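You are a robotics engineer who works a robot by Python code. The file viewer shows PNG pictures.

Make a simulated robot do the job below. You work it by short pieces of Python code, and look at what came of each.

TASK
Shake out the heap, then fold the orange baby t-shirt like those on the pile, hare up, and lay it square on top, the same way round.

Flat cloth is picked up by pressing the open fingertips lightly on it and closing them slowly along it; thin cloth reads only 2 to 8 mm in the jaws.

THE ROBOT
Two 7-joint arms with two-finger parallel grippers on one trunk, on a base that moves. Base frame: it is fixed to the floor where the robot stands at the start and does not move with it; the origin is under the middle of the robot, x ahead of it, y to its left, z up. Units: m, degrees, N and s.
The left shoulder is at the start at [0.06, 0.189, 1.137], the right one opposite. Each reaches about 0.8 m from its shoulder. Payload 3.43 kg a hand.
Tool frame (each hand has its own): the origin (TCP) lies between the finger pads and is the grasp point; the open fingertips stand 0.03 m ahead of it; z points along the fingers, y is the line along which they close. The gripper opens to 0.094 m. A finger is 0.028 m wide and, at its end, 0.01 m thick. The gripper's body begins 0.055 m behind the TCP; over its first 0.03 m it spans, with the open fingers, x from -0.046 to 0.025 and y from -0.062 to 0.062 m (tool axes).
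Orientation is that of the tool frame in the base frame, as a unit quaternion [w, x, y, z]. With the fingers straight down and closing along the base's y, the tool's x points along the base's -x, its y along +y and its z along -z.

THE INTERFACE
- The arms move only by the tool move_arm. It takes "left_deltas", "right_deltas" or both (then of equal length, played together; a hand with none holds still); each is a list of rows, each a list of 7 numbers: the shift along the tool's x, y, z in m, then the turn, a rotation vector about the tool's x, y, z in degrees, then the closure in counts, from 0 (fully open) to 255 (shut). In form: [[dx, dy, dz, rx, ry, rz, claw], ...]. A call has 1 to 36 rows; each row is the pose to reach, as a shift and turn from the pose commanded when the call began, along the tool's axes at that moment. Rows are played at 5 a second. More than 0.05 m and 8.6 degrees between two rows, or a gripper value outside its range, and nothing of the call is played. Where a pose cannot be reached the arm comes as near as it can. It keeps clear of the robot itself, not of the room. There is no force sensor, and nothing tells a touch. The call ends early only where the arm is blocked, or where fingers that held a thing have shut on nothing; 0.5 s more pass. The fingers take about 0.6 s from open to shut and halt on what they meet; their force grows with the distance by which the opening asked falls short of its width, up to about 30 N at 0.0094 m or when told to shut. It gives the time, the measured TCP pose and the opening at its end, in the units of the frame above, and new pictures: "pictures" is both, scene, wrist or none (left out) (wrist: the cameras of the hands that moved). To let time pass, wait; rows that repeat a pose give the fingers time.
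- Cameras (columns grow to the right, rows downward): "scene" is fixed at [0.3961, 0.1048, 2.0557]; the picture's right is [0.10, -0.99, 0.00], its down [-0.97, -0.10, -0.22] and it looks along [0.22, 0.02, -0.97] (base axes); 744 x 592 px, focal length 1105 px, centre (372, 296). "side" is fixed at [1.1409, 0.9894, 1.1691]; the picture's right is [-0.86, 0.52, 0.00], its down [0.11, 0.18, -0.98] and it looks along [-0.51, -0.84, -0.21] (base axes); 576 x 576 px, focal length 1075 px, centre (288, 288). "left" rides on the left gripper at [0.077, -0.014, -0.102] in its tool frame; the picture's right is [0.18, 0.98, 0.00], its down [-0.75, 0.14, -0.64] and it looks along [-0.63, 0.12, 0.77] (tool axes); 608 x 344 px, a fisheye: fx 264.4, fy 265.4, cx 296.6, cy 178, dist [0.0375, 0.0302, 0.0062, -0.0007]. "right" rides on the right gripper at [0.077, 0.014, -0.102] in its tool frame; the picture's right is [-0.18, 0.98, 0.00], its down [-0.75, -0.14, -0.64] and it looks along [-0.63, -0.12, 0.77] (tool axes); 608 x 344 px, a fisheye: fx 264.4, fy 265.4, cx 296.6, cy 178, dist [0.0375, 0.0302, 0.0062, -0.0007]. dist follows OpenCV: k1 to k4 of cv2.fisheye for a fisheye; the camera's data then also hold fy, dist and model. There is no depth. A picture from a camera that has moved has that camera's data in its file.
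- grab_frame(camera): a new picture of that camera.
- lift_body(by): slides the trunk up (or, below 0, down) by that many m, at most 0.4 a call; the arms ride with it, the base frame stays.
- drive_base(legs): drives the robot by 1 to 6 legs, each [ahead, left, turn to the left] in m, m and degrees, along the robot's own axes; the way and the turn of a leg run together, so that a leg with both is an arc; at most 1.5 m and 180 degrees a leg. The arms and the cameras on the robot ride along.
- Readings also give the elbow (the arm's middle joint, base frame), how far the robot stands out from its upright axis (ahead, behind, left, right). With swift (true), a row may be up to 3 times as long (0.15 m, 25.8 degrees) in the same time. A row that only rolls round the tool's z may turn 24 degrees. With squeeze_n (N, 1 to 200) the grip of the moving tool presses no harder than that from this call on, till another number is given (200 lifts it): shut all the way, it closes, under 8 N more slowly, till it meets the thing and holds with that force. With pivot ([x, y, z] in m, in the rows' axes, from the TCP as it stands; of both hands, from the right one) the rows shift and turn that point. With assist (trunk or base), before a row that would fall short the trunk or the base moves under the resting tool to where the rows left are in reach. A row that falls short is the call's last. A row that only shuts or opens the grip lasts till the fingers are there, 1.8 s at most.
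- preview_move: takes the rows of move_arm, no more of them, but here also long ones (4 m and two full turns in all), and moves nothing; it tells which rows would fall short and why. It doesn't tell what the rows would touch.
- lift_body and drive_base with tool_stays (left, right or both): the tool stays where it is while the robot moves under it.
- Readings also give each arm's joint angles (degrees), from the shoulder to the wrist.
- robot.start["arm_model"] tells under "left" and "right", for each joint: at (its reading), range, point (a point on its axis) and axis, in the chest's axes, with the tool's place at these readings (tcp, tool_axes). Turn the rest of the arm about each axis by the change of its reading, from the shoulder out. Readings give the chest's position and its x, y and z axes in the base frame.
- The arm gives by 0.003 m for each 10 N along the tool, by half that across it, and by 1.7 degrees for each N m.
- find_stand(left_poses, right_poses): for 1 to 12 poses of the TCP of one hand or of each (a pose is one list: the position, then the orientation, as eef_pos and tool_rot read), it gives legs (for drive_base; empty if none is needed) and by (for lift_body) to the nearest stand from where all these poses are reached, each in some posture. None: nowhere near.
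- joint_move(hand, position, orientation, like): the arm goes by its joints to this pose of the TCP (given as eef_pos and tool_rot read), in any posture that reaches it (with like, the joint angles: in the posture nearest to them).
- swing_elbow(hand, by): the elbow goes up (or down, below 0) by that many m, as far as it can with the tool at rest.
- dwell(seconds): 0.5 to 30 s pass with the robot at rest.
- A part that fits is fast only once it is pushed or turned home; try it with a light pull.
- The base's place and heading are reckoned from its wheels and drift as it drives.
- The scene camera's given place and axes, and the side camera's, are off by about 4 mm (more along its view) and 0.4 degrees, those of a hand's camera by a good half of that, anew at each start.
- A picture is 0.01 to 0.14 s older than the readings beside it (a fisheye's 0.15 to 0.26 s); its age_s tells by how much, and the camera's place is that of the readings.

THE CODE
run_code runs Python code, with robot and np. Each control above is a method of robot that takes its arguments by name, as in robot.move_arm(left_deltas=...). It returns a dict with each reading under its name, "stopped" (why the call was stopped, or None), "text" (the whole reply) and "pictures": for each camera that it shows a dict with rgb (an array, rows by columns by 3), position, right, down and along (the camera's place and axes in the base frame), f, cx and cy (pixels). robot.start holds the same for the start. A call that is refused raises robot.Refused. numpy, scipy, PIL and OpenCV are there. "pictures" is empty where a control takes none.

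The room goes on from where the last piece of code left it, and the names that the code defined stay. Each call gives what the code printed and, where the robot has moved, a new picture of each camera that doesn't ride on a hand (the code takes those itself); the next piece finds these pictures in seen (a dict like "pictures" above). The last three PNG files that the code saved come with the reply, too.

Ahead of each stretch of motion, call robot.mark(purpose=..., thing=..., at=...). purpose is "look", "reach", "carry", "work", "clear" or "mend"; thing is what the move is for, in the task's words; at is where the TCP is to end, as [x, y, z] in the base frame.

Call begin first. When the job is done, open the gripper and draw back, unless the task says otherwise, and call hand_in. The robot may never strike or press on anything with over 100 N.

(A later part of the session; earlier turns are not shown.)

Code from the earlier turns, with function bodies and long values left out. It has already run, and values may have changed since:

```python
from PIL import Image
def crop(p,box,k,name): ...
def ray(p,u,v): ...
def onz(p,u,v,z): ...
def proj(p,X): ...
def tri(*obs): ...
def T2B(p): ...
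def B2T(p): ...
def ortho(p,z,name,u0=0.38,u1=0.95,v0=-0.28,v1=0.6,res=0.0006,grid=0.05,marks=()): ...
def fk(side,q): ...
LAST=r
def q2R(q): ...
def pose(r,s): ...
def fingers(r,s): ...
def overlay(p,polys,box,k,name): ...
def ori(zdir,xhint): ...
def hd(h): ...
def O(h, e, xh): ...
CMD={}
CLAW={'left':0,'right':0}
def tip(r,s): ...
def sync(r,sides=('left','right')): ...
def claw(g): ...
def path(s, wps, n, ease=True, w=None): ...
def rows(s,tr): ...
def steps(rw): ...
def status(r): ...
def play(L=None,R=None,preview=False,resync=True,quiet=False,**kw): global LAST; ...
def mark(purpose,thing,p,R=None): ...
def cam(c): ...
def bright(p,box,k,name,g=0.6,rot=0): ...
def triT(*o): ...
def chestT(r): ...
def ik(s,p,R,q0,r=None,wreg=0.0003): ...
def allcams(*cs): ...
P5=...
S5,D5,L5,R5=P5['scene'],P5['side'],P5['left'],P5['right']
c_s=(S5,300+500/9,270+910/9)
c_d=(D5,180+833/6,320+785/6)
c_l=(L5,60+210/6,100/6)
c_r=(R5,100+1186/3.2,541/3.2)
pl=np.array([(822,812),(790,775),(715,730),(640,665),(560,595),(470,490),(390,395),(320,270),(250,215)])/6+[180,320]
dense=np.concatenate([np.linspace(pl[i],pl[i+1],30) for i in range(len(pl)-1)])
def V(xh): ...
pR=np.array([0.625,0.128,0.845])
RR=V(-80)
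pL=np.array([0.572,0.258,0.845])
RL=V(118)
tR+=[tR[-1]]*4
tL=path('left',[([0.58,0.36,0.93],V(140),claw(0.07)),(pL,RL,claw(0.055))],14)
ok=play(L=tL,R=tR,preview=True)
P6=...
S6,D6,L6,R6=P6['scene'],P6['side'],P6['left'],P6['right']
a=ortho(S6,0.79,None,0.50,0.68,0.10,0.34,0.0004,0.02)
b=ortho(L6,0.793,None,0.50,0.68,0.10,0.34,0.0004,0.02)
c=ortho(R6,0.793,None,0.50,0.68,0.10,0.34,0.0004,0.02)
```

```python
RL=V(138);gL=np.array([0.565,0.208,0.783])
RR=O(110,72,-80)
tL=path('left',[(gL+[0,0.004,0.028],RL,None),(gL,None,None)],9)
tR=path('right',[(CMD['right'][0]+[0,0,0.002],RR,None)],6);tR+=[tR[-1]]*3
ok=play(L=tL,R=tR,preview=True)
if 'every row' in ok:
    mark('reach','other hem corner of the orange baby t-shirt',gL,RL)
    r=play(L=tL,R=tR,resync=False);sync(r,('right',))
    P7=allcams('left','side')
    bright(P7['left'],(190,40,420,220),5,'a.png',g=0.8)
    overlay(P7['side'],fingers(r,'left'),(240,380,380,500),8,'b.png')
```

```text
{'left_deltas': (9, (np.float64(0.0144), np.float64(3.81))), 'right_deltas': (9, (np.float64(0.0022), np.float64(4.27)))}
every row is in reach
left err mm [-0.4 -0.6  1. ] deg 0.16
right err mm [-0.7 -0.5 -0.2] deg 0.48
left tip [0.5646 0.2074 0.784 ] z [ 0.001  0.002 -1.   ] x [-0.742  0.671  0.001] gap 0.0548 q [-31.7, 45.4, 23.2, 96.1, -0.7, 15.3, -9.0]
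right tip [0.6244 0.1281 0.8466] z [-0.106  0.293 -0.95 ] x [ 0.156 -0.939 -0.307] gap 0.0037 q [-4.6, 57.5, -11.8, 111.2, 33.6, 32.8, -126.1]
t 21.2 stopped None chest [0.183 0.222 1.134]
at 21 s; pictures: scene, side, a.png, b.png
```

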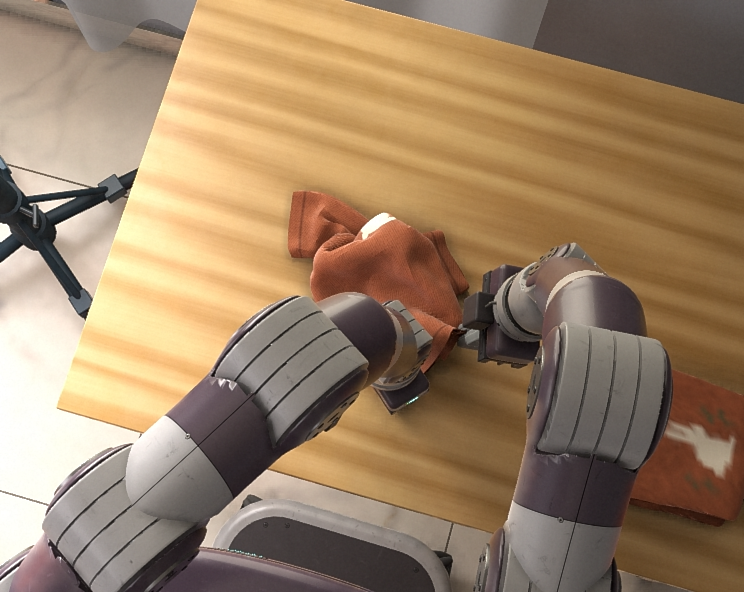

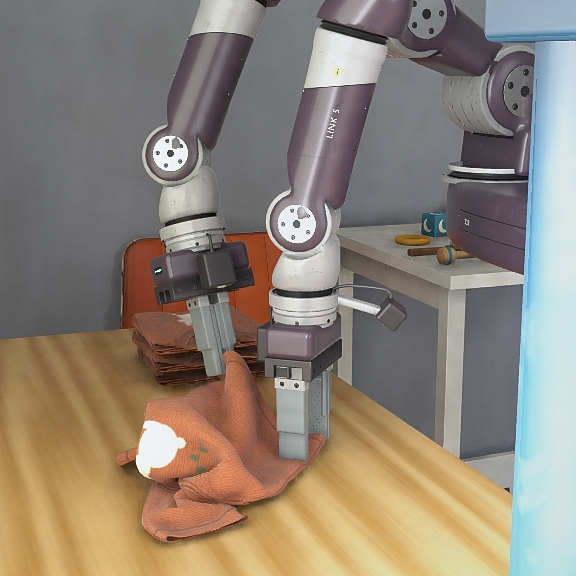

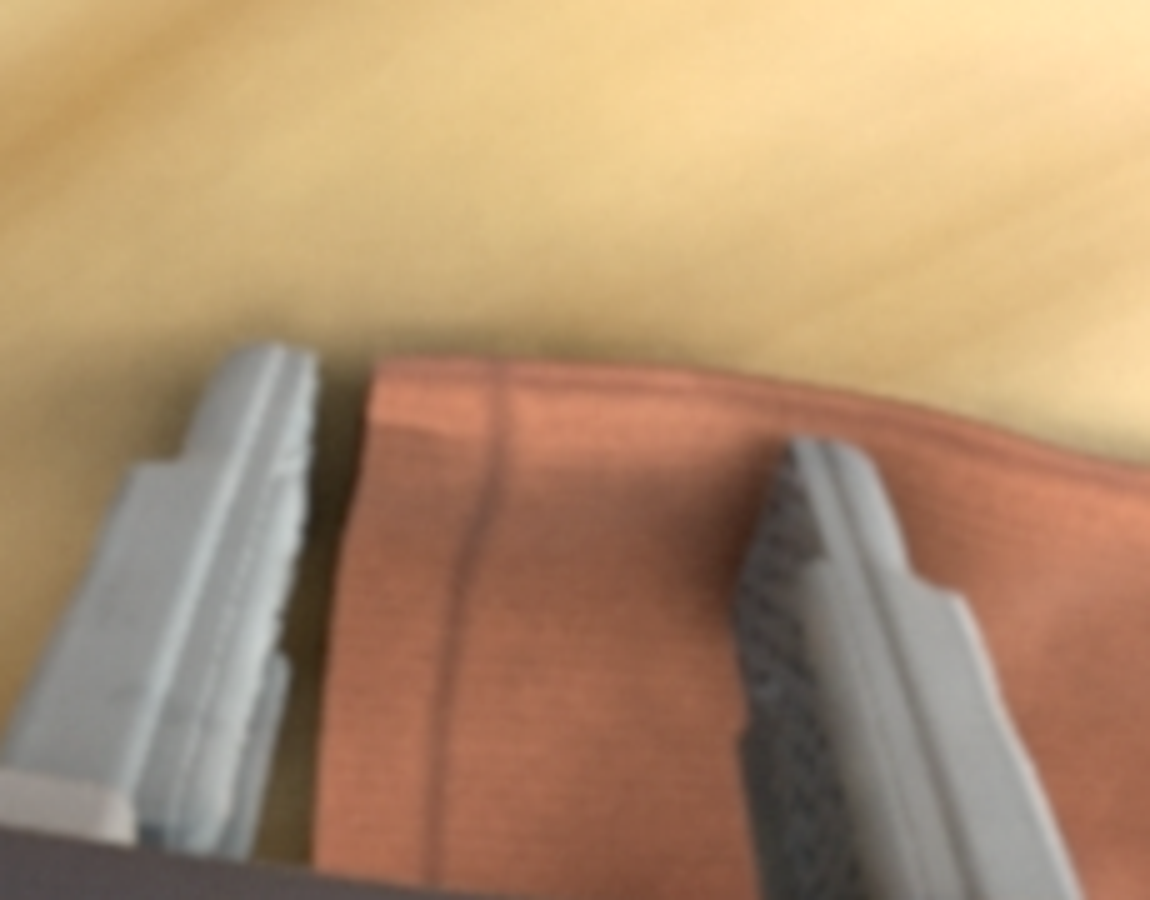

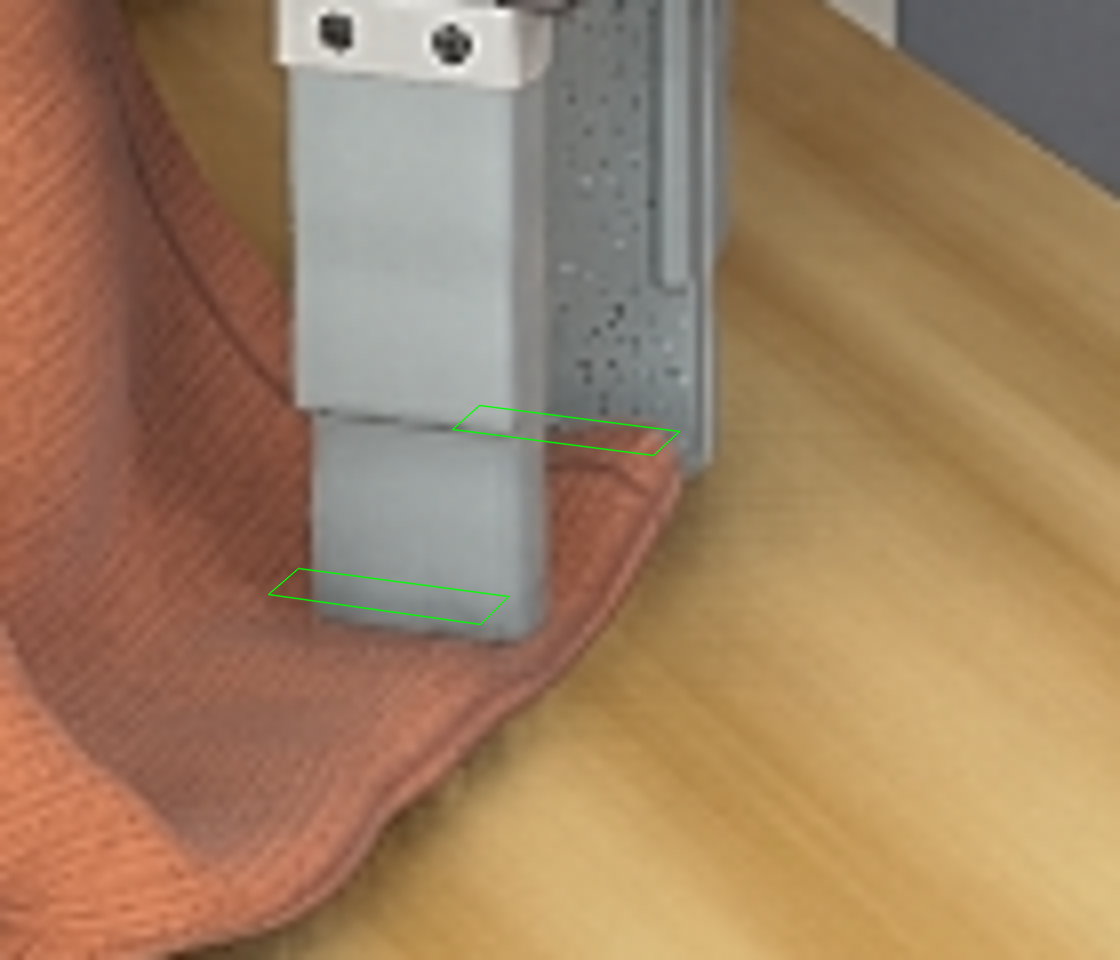

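```python
def closing(s,n=7,dz=0.0,hold=2,to=255):
    p,R=CMD[s];p=p+[0,0,dz]
    return [(p,R,c) for c in list(np.linspace(CLAW[s],to,n+1)[1:])+[to]*hold]
mark('work','pinch the hem corner',gL,RL)
r=play(L=closing('left',7,-0.001),resync=False)
P8=allcams('left','side')
bright(P8['left'],(190,40,420,220),5,'a.png',g=0.8)
crop(P8['side'],(220,360,380,500),7,'b.png')
```

```text
left err mm [ 0.4 -0.8  1.9] deg 0.21
left tip [0.5654 0.2072 0.7839] z [ 0.  0. -1.] x [-0.741  0.672  0.   ] gap 0.0041 q [-31.5, 45.4, 23.2, 96.0, -0.2, 15.3, -9.7]
right tip [0.6249 0.1278 0.847 ] z [-0.106  0.293 -0.95 ] x [ 0.156 -0.939 -0.307] gap 0.0037 q [-4.5, 57.5, -11.8, 111.0, 33.4, 32.9, -126.0]
t 29.1 stopped None chest [0.183 0.221 1.134]
at 29 s; pictures: scene, side, a.png, b.png
```

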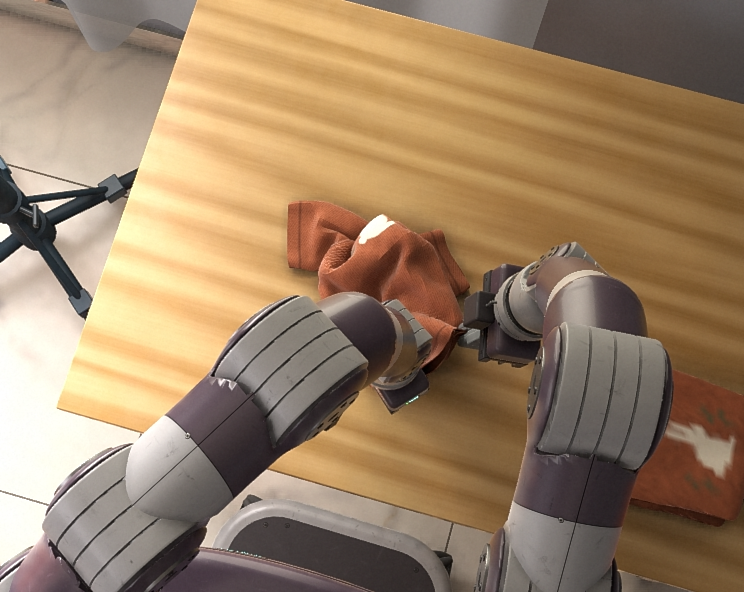

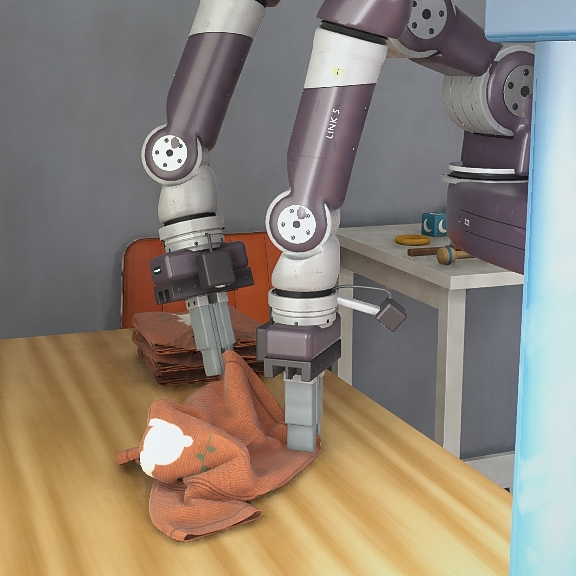

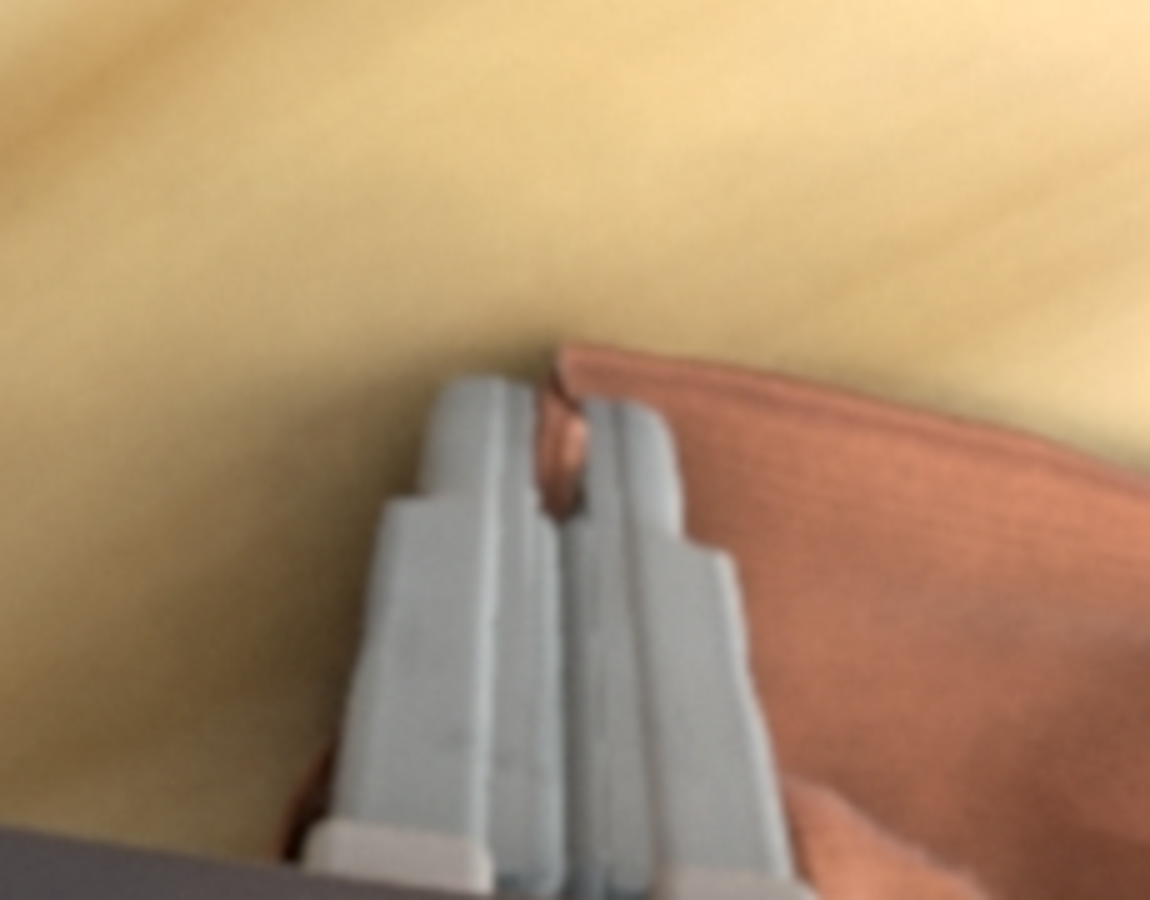

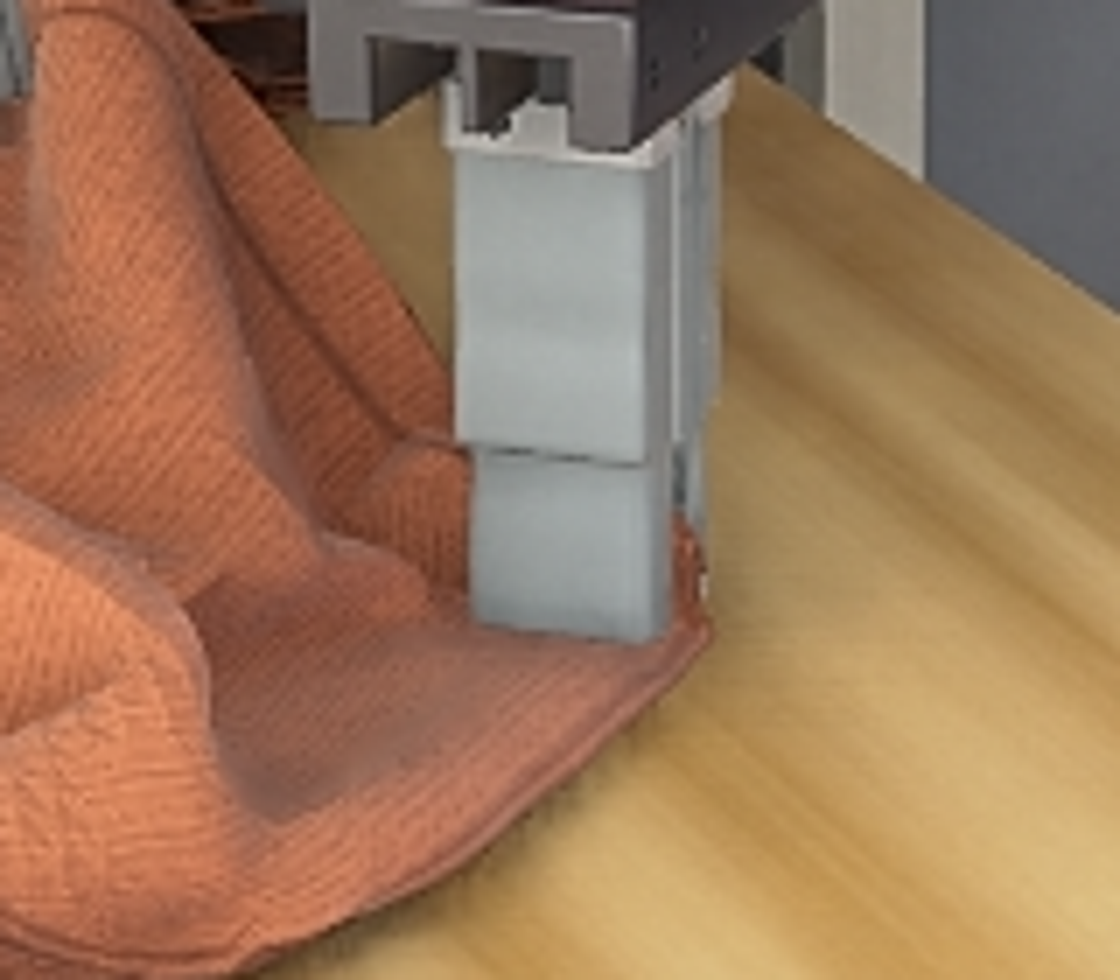

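```python
def OL(e,h=0): return O(h,e,90+h)
def OR(e,h=0): return O(h,e,-90+h)
vc=0.26
def pair(u,z,e,sep,h=10,vc_=None):
    v=vc if vc_ is None else vc_
    return (np.array([u,v+sep/2,z]),OL(e,-h),None),(np.array([u,v-sep/2,z]),OR(e,h),None)
w1=(([0.595,0.255,0.88],V(115),None),([0.63,0.135,0.895],O(100,80,-85),None))
w2=pair(0.655,1.03,70,0.135,8,0.235)
w3=pair(0.69,1.19,50,0.14,8)
W=[1,1.1,1.2]
tL=path('left',[w1[0],w2[0],w3[0]],18,w=W);tR=path('right',[w1[1],w2[1],w3[1]],18,w=W)
print([round(float(np.linalg.norm(a[0]-b[0])),3) for a,b in zip(tL,tR)])
ok=play(L=tL,R=tR,preview=True)
if 'every row' in ok:
    mark('work','shake out the heap: lift it by the hem',w3[0][0],w3[0][1])
    r=play(L=tL,R=tR)
    P9=allcams('left','right','side','scene')
    bright(P9['left'],(0,0,608,344),2,'a.png',g=0.8)
    bright(P9['right'],(0,0,608,344),2,'b.png',g=0.8)
    crop(P9['side'],(60,0,420,520),2.4,'c.png')
```

```text
[0.118, 0.117, 0.118, 0.12, 0.122, 0.126, 0.129, 0.131, 0.133, 0.134, 0.135, 0.136, 0.138, 0.139, 0.14, 0.14, 0.14, 0.14]
{'left_deltas': (18, (np.float64(0.0335), np.float64(7.44))), 'right_deltas': (18, (np.float64(0.0308), np.float64(4.47)))}
every row is in reach
left err mm [-0.6 -0.2 -0.2] deg 0.29
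right err mm [0.8 1.1 0. ] deg 0.23
left tip [0.6894 0.3298 1.1898] z [ 0.637 -0.093 -0.766] x [ 0.144  0.99  -0.001] gap 0.0041 q [-10.4, -2.2, 6.1, 110.3, -4.2, 25.8, -84.0]
right tip [0.6908 0.1911 1.19  ] z [ 0.637  0.087 -0.766] x [ 0.135 -0.991  0.   ] gap 0.0037 q [-25.4, 17.3, -21.8, 118.1, -22.3, 29.5, -57.3]
t 33.3 stopped None chest [0.182 0.222 1.134]
at 34 s; pictures: scene, side, a.png, b.png, c.png
```

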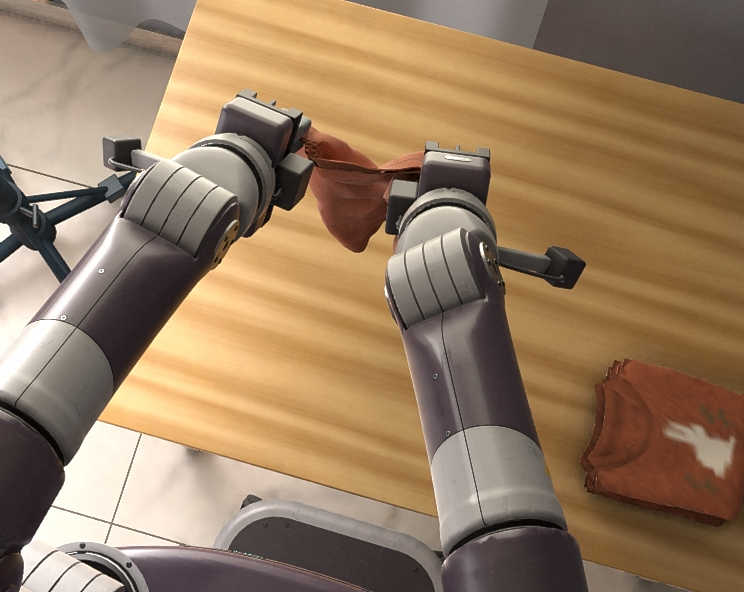

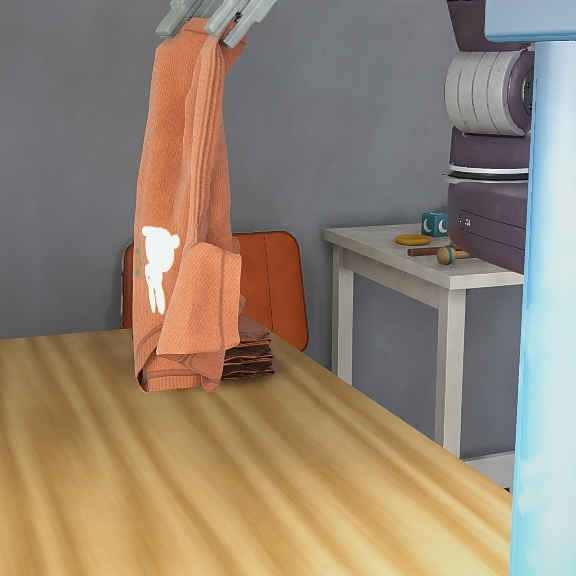

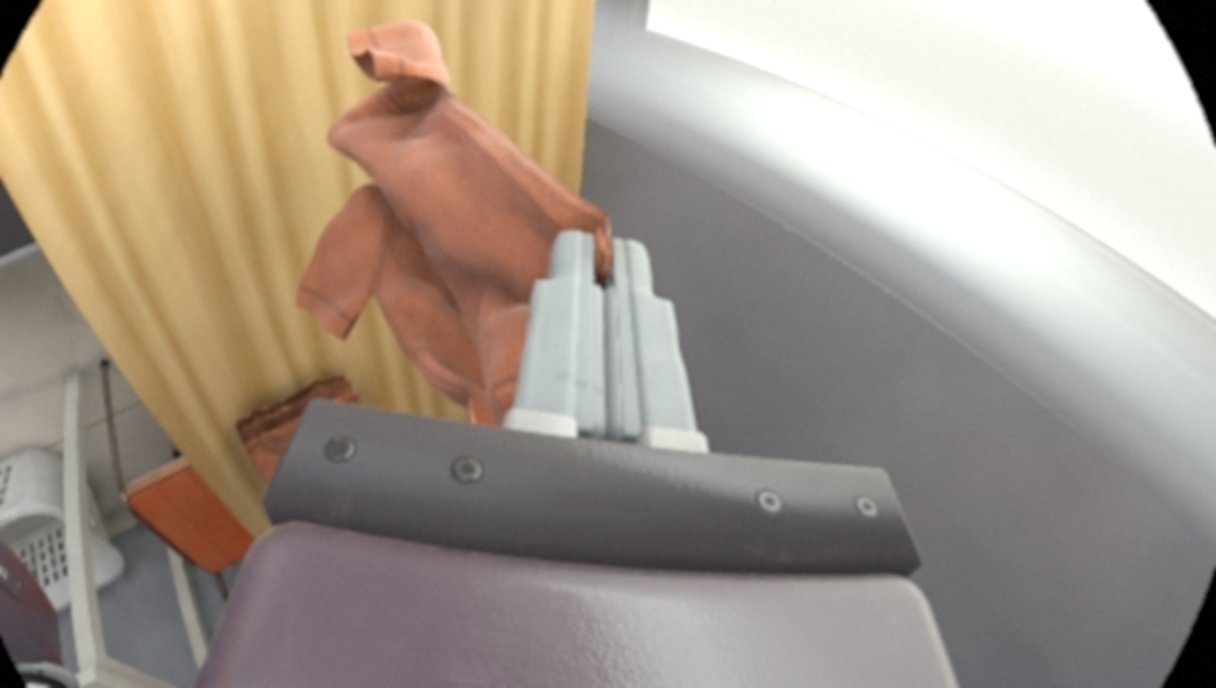

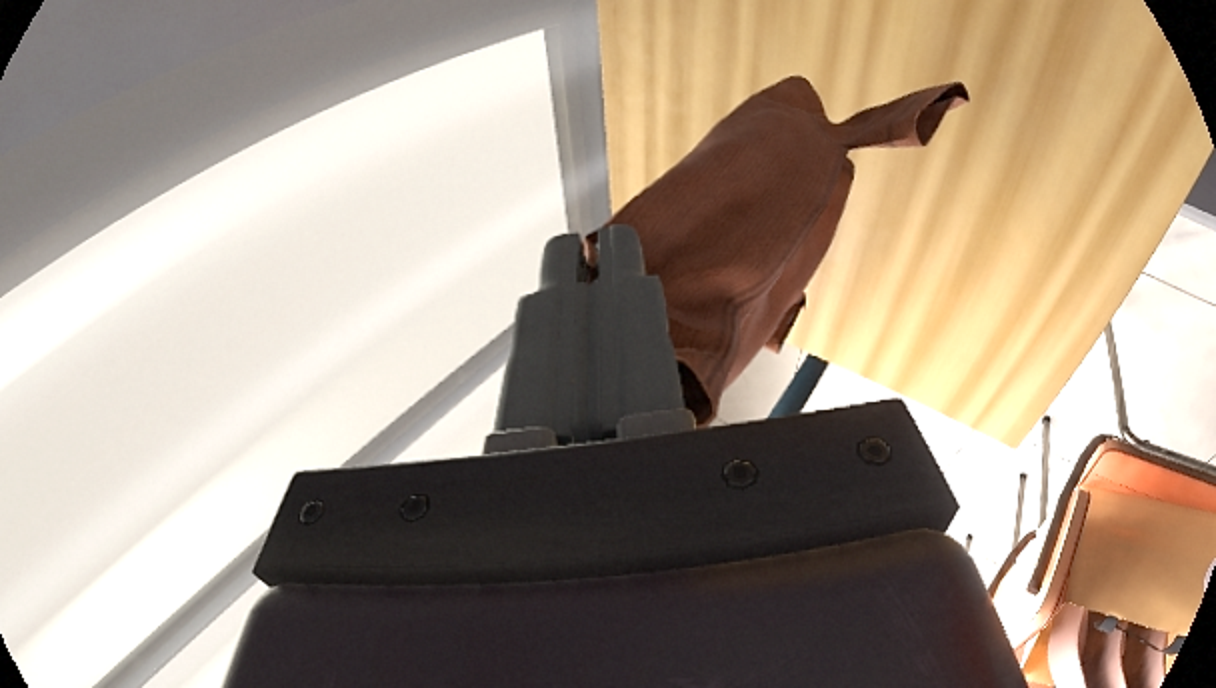

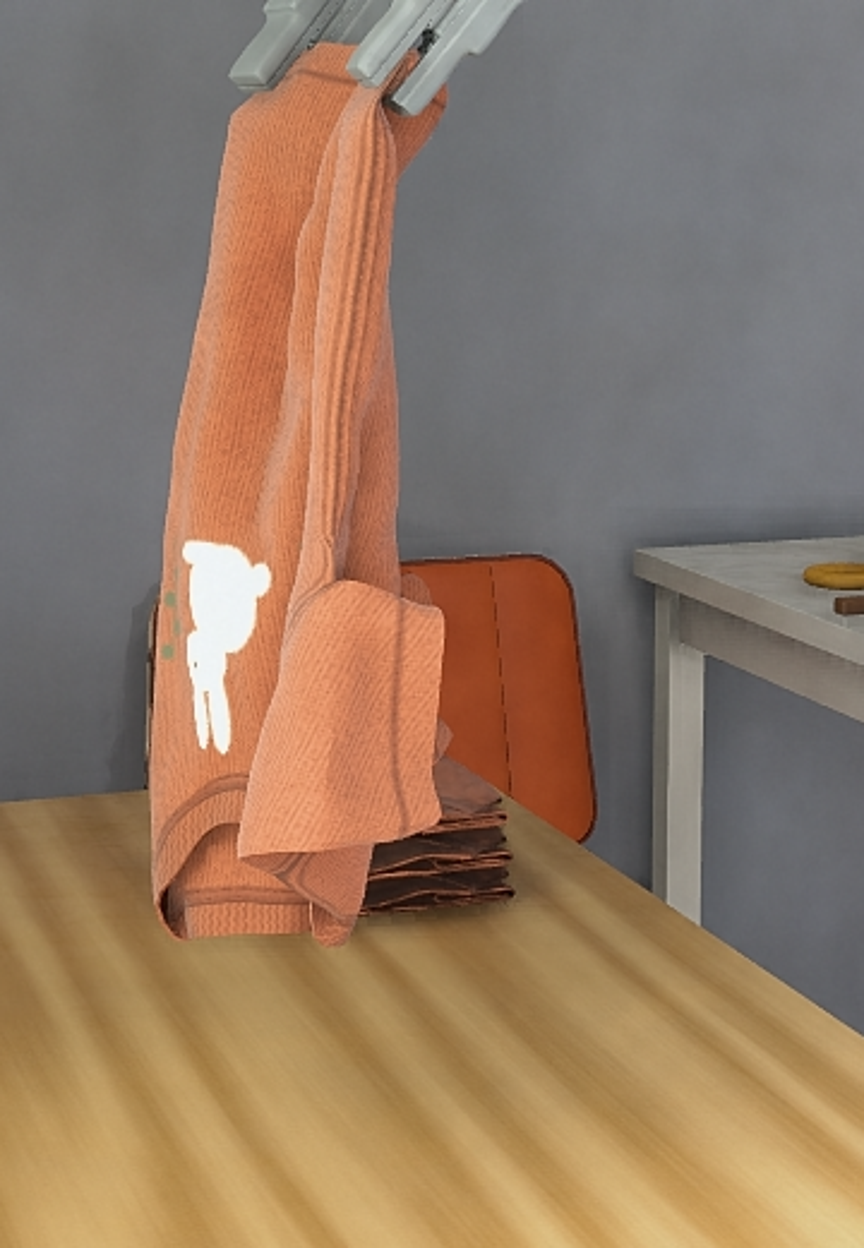

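```python
sep=0.152
seq=[(0.685,1.20,49,0.147),(0.675,1.235,45,0.151),(0.665,1.27,42,sep),(0.725,1.165,57,sep),(0.66,1.27,42,sep),(0.725,1.165,57,sep),(0.66,1.27,42,sep),(0.725,1.165,57,sep),(0.70,1.18,53,sep),(0.69,1.18,52,sep),(0.69,1.18,52,sep)]
prs=[pair(u,z,e,s_,8) for u,z,e,s_ in seq]
tL=[(a[0],a[1],255) for a,b in prs];tR=[(b[0],b[1],255) for a,b in prs]
ok=play(L=tL,R=tR,preview=True)
if 'every row' in ok:
    mark('work','shake out the heap',tL[-1][0],tL[-1][1])
    r=play(L=tL,R=tR,swift=True)
    import time;time.sleep(2)
    P9=allcams('left','right','side','scene')
    bright(P9['left'],(0,0,608,344),2,'a.png',g=0.8)
    bright(P9['right'],(0,0,608,344),2,'b.png',g=0.8)
    crop(P9['side'],(60,0,420,520),2.4,'c.png')
```

```text
{'left_deltas': (11, (np.float64(0.1225), np.float64(15.0))), 'right_deltas': (11, (np.float64(0.1225), np.float64(15.0)))}
every row is in reach
left err mm [ 0.9  0.3 -0.5] deg 0.12
right err mm [-0.1 -0.3 -0.6] deg 0.32
left tip [0.6909 0.3363 1.1795] z [ 0.61  -0.086 -0.788] x [ 0.138  0.99  -0.001] gap 0.0041 q [-9.3, -1.9, 8.2, 108.4, -2.7, 27.2, -85.9]
right tip [0.6899 0.1837 1.1794] z [ 0.608  0.083 -0.789] x [ 0.141 -0.99   0.005] gap 0.0037 q [-24.0, 14.8, -15.4, 115.2, -19.4, 29.9, -61.1]
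t 41.1 stopped None chest [0.182 0.222 1.134]
at 44 s; pictures: scene, side, a.png, b.png, c.png
```

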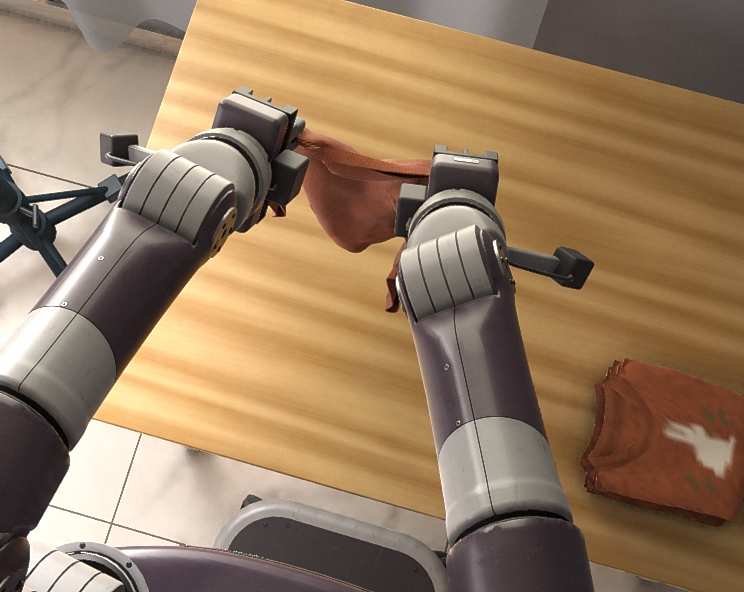

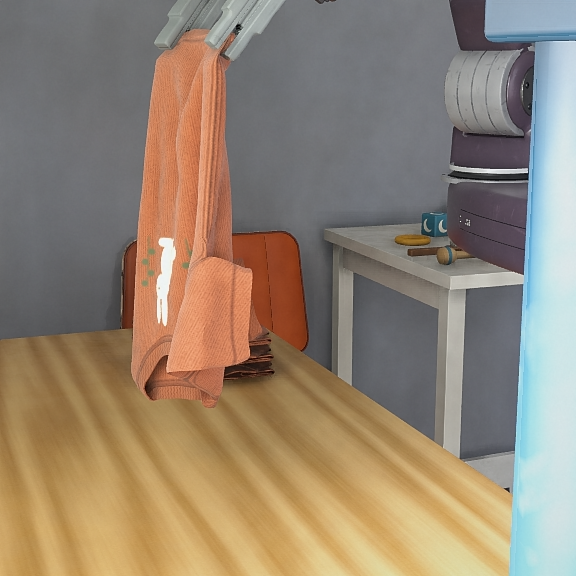

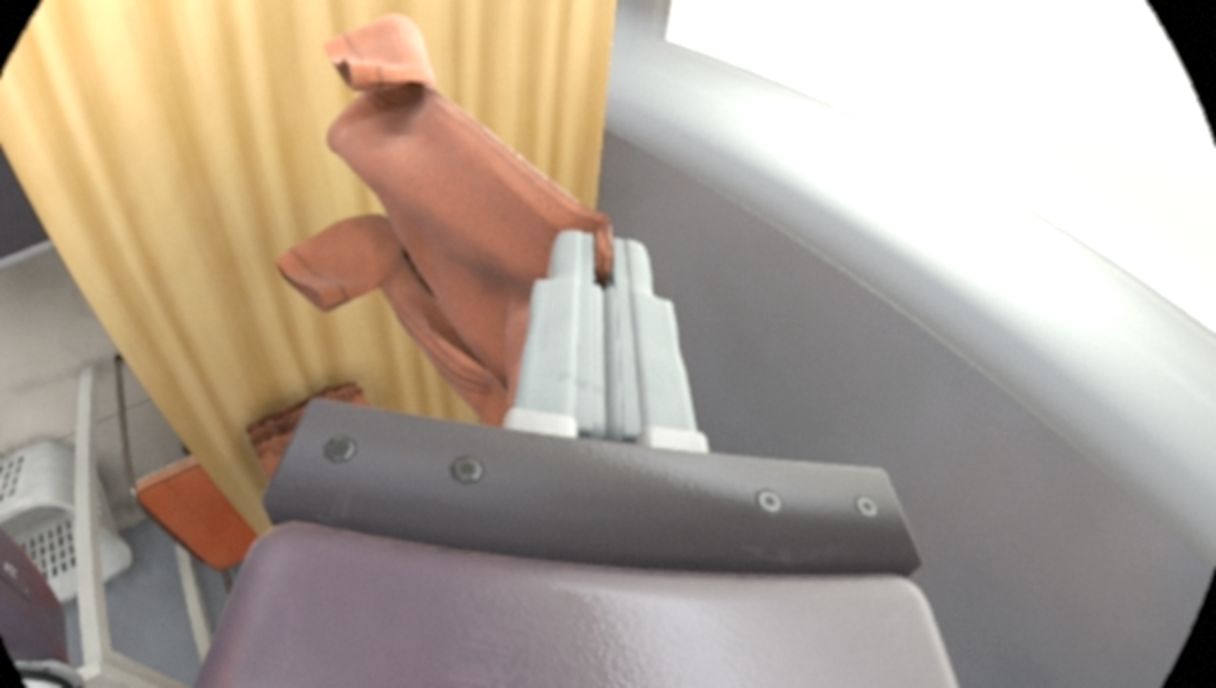

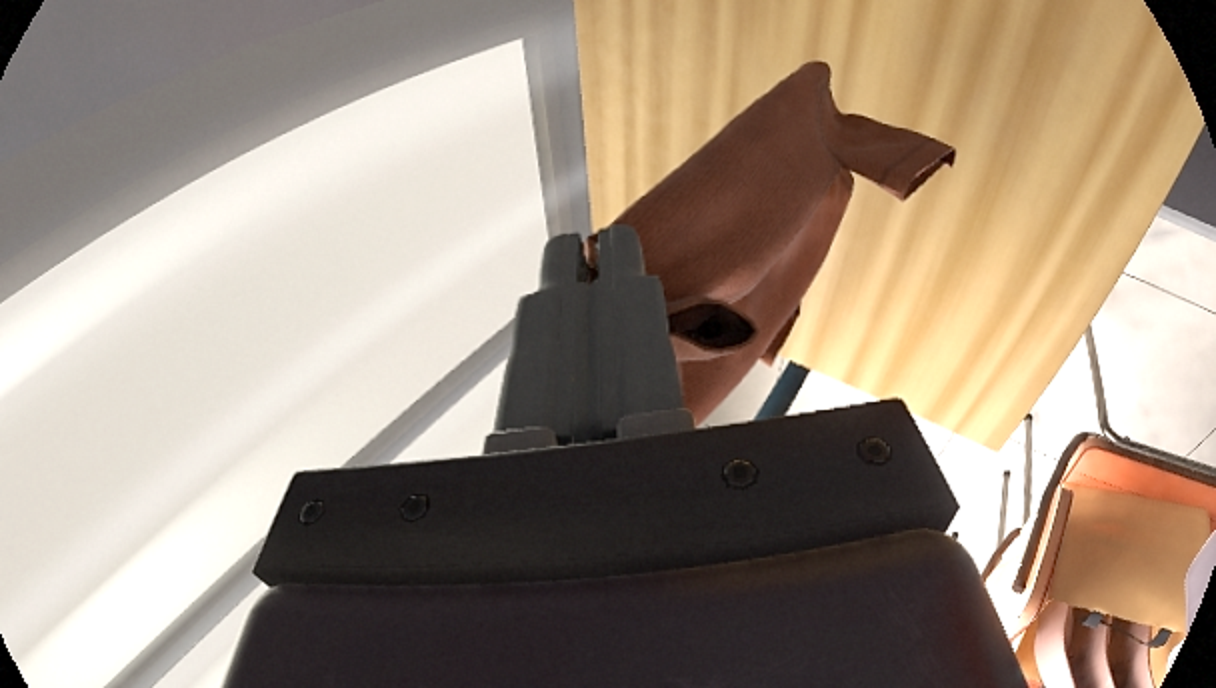

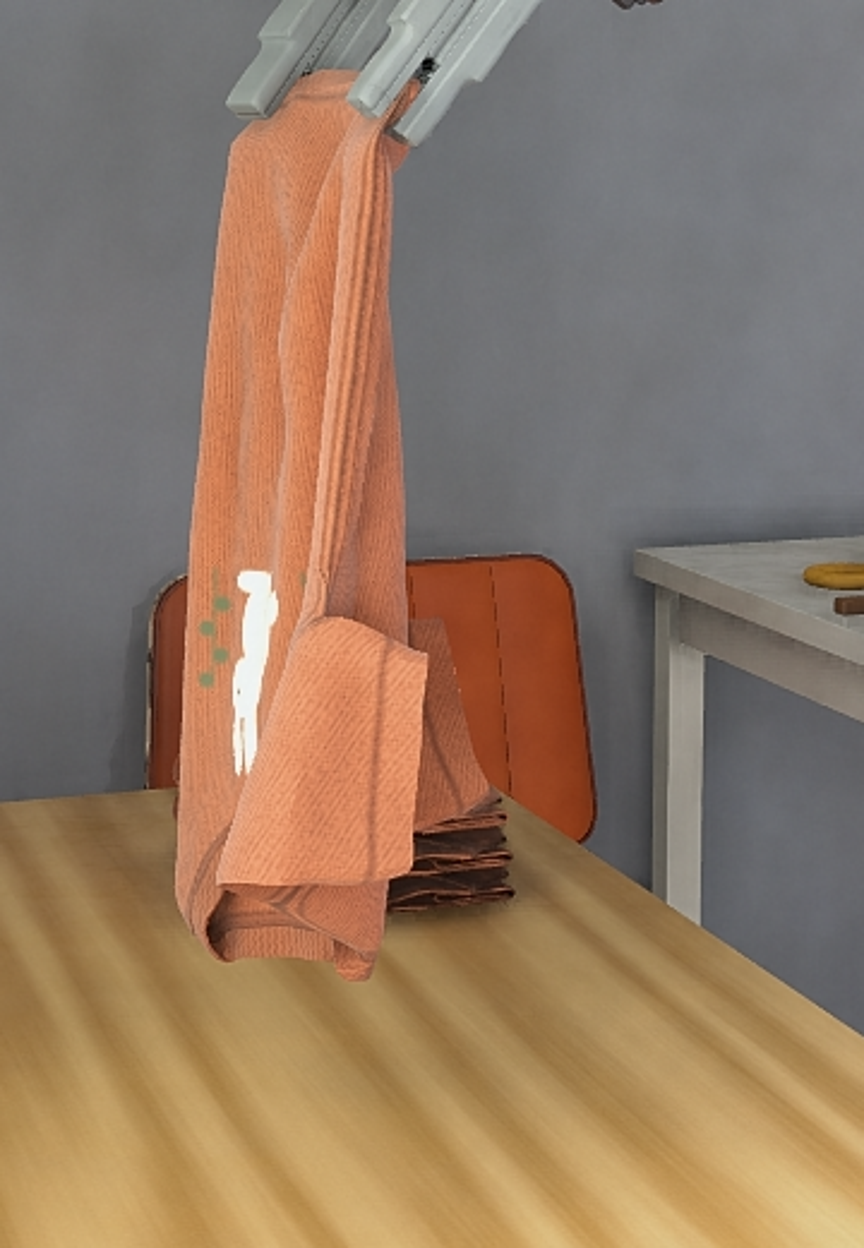

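```python
sep=0.154
ws=[pair(0.57,1.16,60,sep,8),pair(0.485,1.135,68,sep,8),pair(0.505,1.095,70,sep,8),pair(0.60,1.01,72,sep,7),pair(0.70,0.915,72,sep,5),pair(0.775,0.835,72,sep,3),pair(0.805,0.80,72,sep,2)]
W=[3,3.6,2.2,3.2,3.4,3,1.6]
tL=path('left',[w[0] for w in ws],32,w=W);tR=path('right',[w[1] for w in ws],32,w=W)
ok=play(L=tL,R=tR,preview=True)
q=np.array(LAST['left_joint angles']);q2=np.array(LAST['right_joint angles'])
for a,b in list(zip(tL,tR))[1::3]:
    q,e=ik('left',a[0],a[1],q);q2,e2=ik('right',b[0],b[1],q2);print(a[0].round(3),q,e,q2,e2)
```

```text
{'left_deltas': (32, (np.float64(0.0305), np.float64(1.81))), 'right_deltas': (32, (np.float64(0.0305), np.float64(1.78)))}
every row is in reach
[0.665 0.337 1.176] [ -9.9  -5.3   8.5 112.1  -3.3  28.1 -84.8] 0.0 [-25.5  11.8 -15.1 118.8 -19.8  30.7 -59.4] 0.0
[0.585 0.337 1.163] [-13.4 -16.3   8.4 123.3  -5.7  33.6 -80. ] 0.0 [-31.6   2.2 -14.7 129.4 -20.2  35.6 -53.6] 0.0
[0.52  0.337 1.151] [-17.7 -18.   -4.1 137.5  -7.4  38.7 -74.8] 0.0 [-38.2  -4.5 -14.6 136.4 -19.6  40.9 -48.1] 0.0
[0.485 0.337 1.135] [-20.5 -17.9  -9.7 144.1  -7.3  42.3 -72.2] 0.0 [-41.8  -6.6 -14.1 139.6 -17.2  43.8 -46.3] 0.0
[0.503 0.337 1.098] [-18.1 -11.9  -6.1 144.4  -6.6  33.9 -74.3] 0.0 [-38.   -1.4 -11.2 140.  -16.6  36.  -48.7] 0.0
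[0.556 0.337 1.047] [-14.    1.9  -1.1 138.4  -6.2  22.2 -77.2] 0.0 [-31.1  10.7  -7.4 134.6 -16.9  25.6 -52.9] 0.0
[0.621 0.337 0.99 ] [-11.1  18.2   2.  127.1  -6.2  14.9 -78.9] 0.0 [-25.5  25.7  -5.1 124.  -17.2  19.  -56.4] 0.0
[0.682 0.337 0.933] [ -9.4  33.2   3.  114.3  -7.3  11.6 -78.3] 0.0 [-22.   40.   -4.3 111.6 -17.8  16.2 -57.8] 0.0
[0.737 0.337 0.877] [ -8.3  47.6   2.3 100.2  -7.3  12.1 -78.1] 0.0 [-19.7  54.   -5.1  97.3 -15.8  16.9 -60.7] 0.0
[0.783 0.337 0.825] [ -7.6  61.3   0.2  85.3  -6.5  15.4 -78.3] 0.0 [-18.1  67.7  -6.8  81.5 -12.8  20.6 -64. ] 0.0
[0.805 0.337 0.8  ] [ -7.4  68.5  -1.3  77.   -6.1  18.  -78.4] 0.0 [-17.5  75.1  -8.1  72.3 -11.3  23.7 -65.6] 0.0
at 48 s; pictures: scene, side
```

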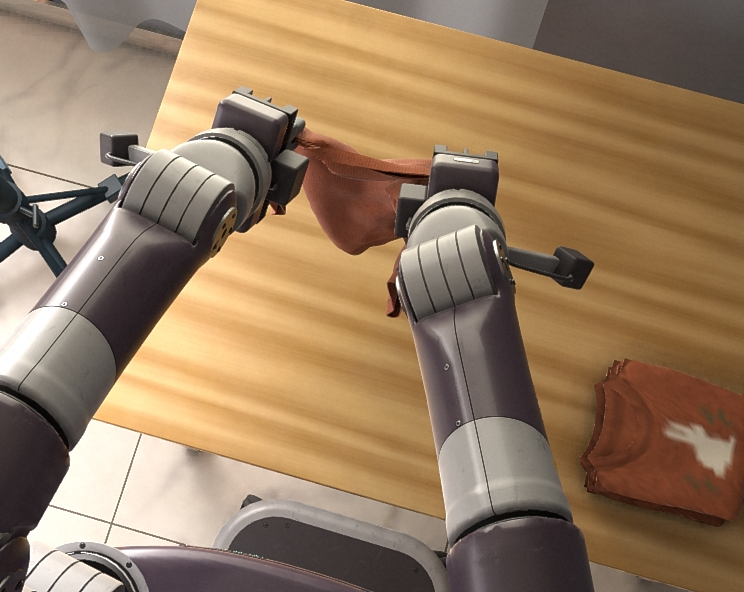

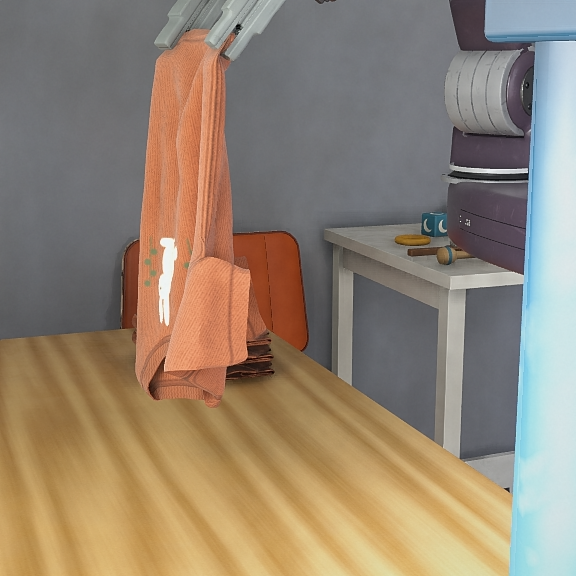

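```python
ws[-1]=pair(0.80,0.812,74,sep,2)
tL=path('left',[w[0] for w in ws],30,w=W);tR=path('right',[w[1] for w in ws],30,w=W)
mark('carry','lay the orange baby t-shirt flat, hare down',tL[-1][0],tL[-1][1])
r=play(L=tL,R=tR)
time.sleep(1)
P10=allcams('left','right','side','scene')
bright(P10['left'],(0,0,608,344),2,'a.png',g=0.8)
bright(P10['right'],(0,0,608,344),2,'b.png',g=0.8)
crop(P10['side'],(0,330,520,576),2.8,'c.png')
```

```text
left err mm [-0.7 -0.4  0.5] deg 0.38
right err mm [0.6 0.9 0.4] deg 0.23
left tip [0.7993 0.3366 0.8125] z [ 0.277 -0.011 -0.961] x [0.041 0.999 0.001] gap 0.0041 q [-7.6, 64.3, 2.0, 76.8, -5.0, 20.8, -79.6]
right tip [0.8006 0.1839 0.8124] z [ 0.279  0.011 -0.96 ] x [ 0.035 -0.999 -0.002] gap 0.0037 q [-17.6, 71.2, -5.2, 72.3, -9.3, 26.1, -67.4]
t 55.4 stopped None chest [0.184 0.222 1.134]
at 55 s; pictures: scene, side, a.png, b.png, c.png
```

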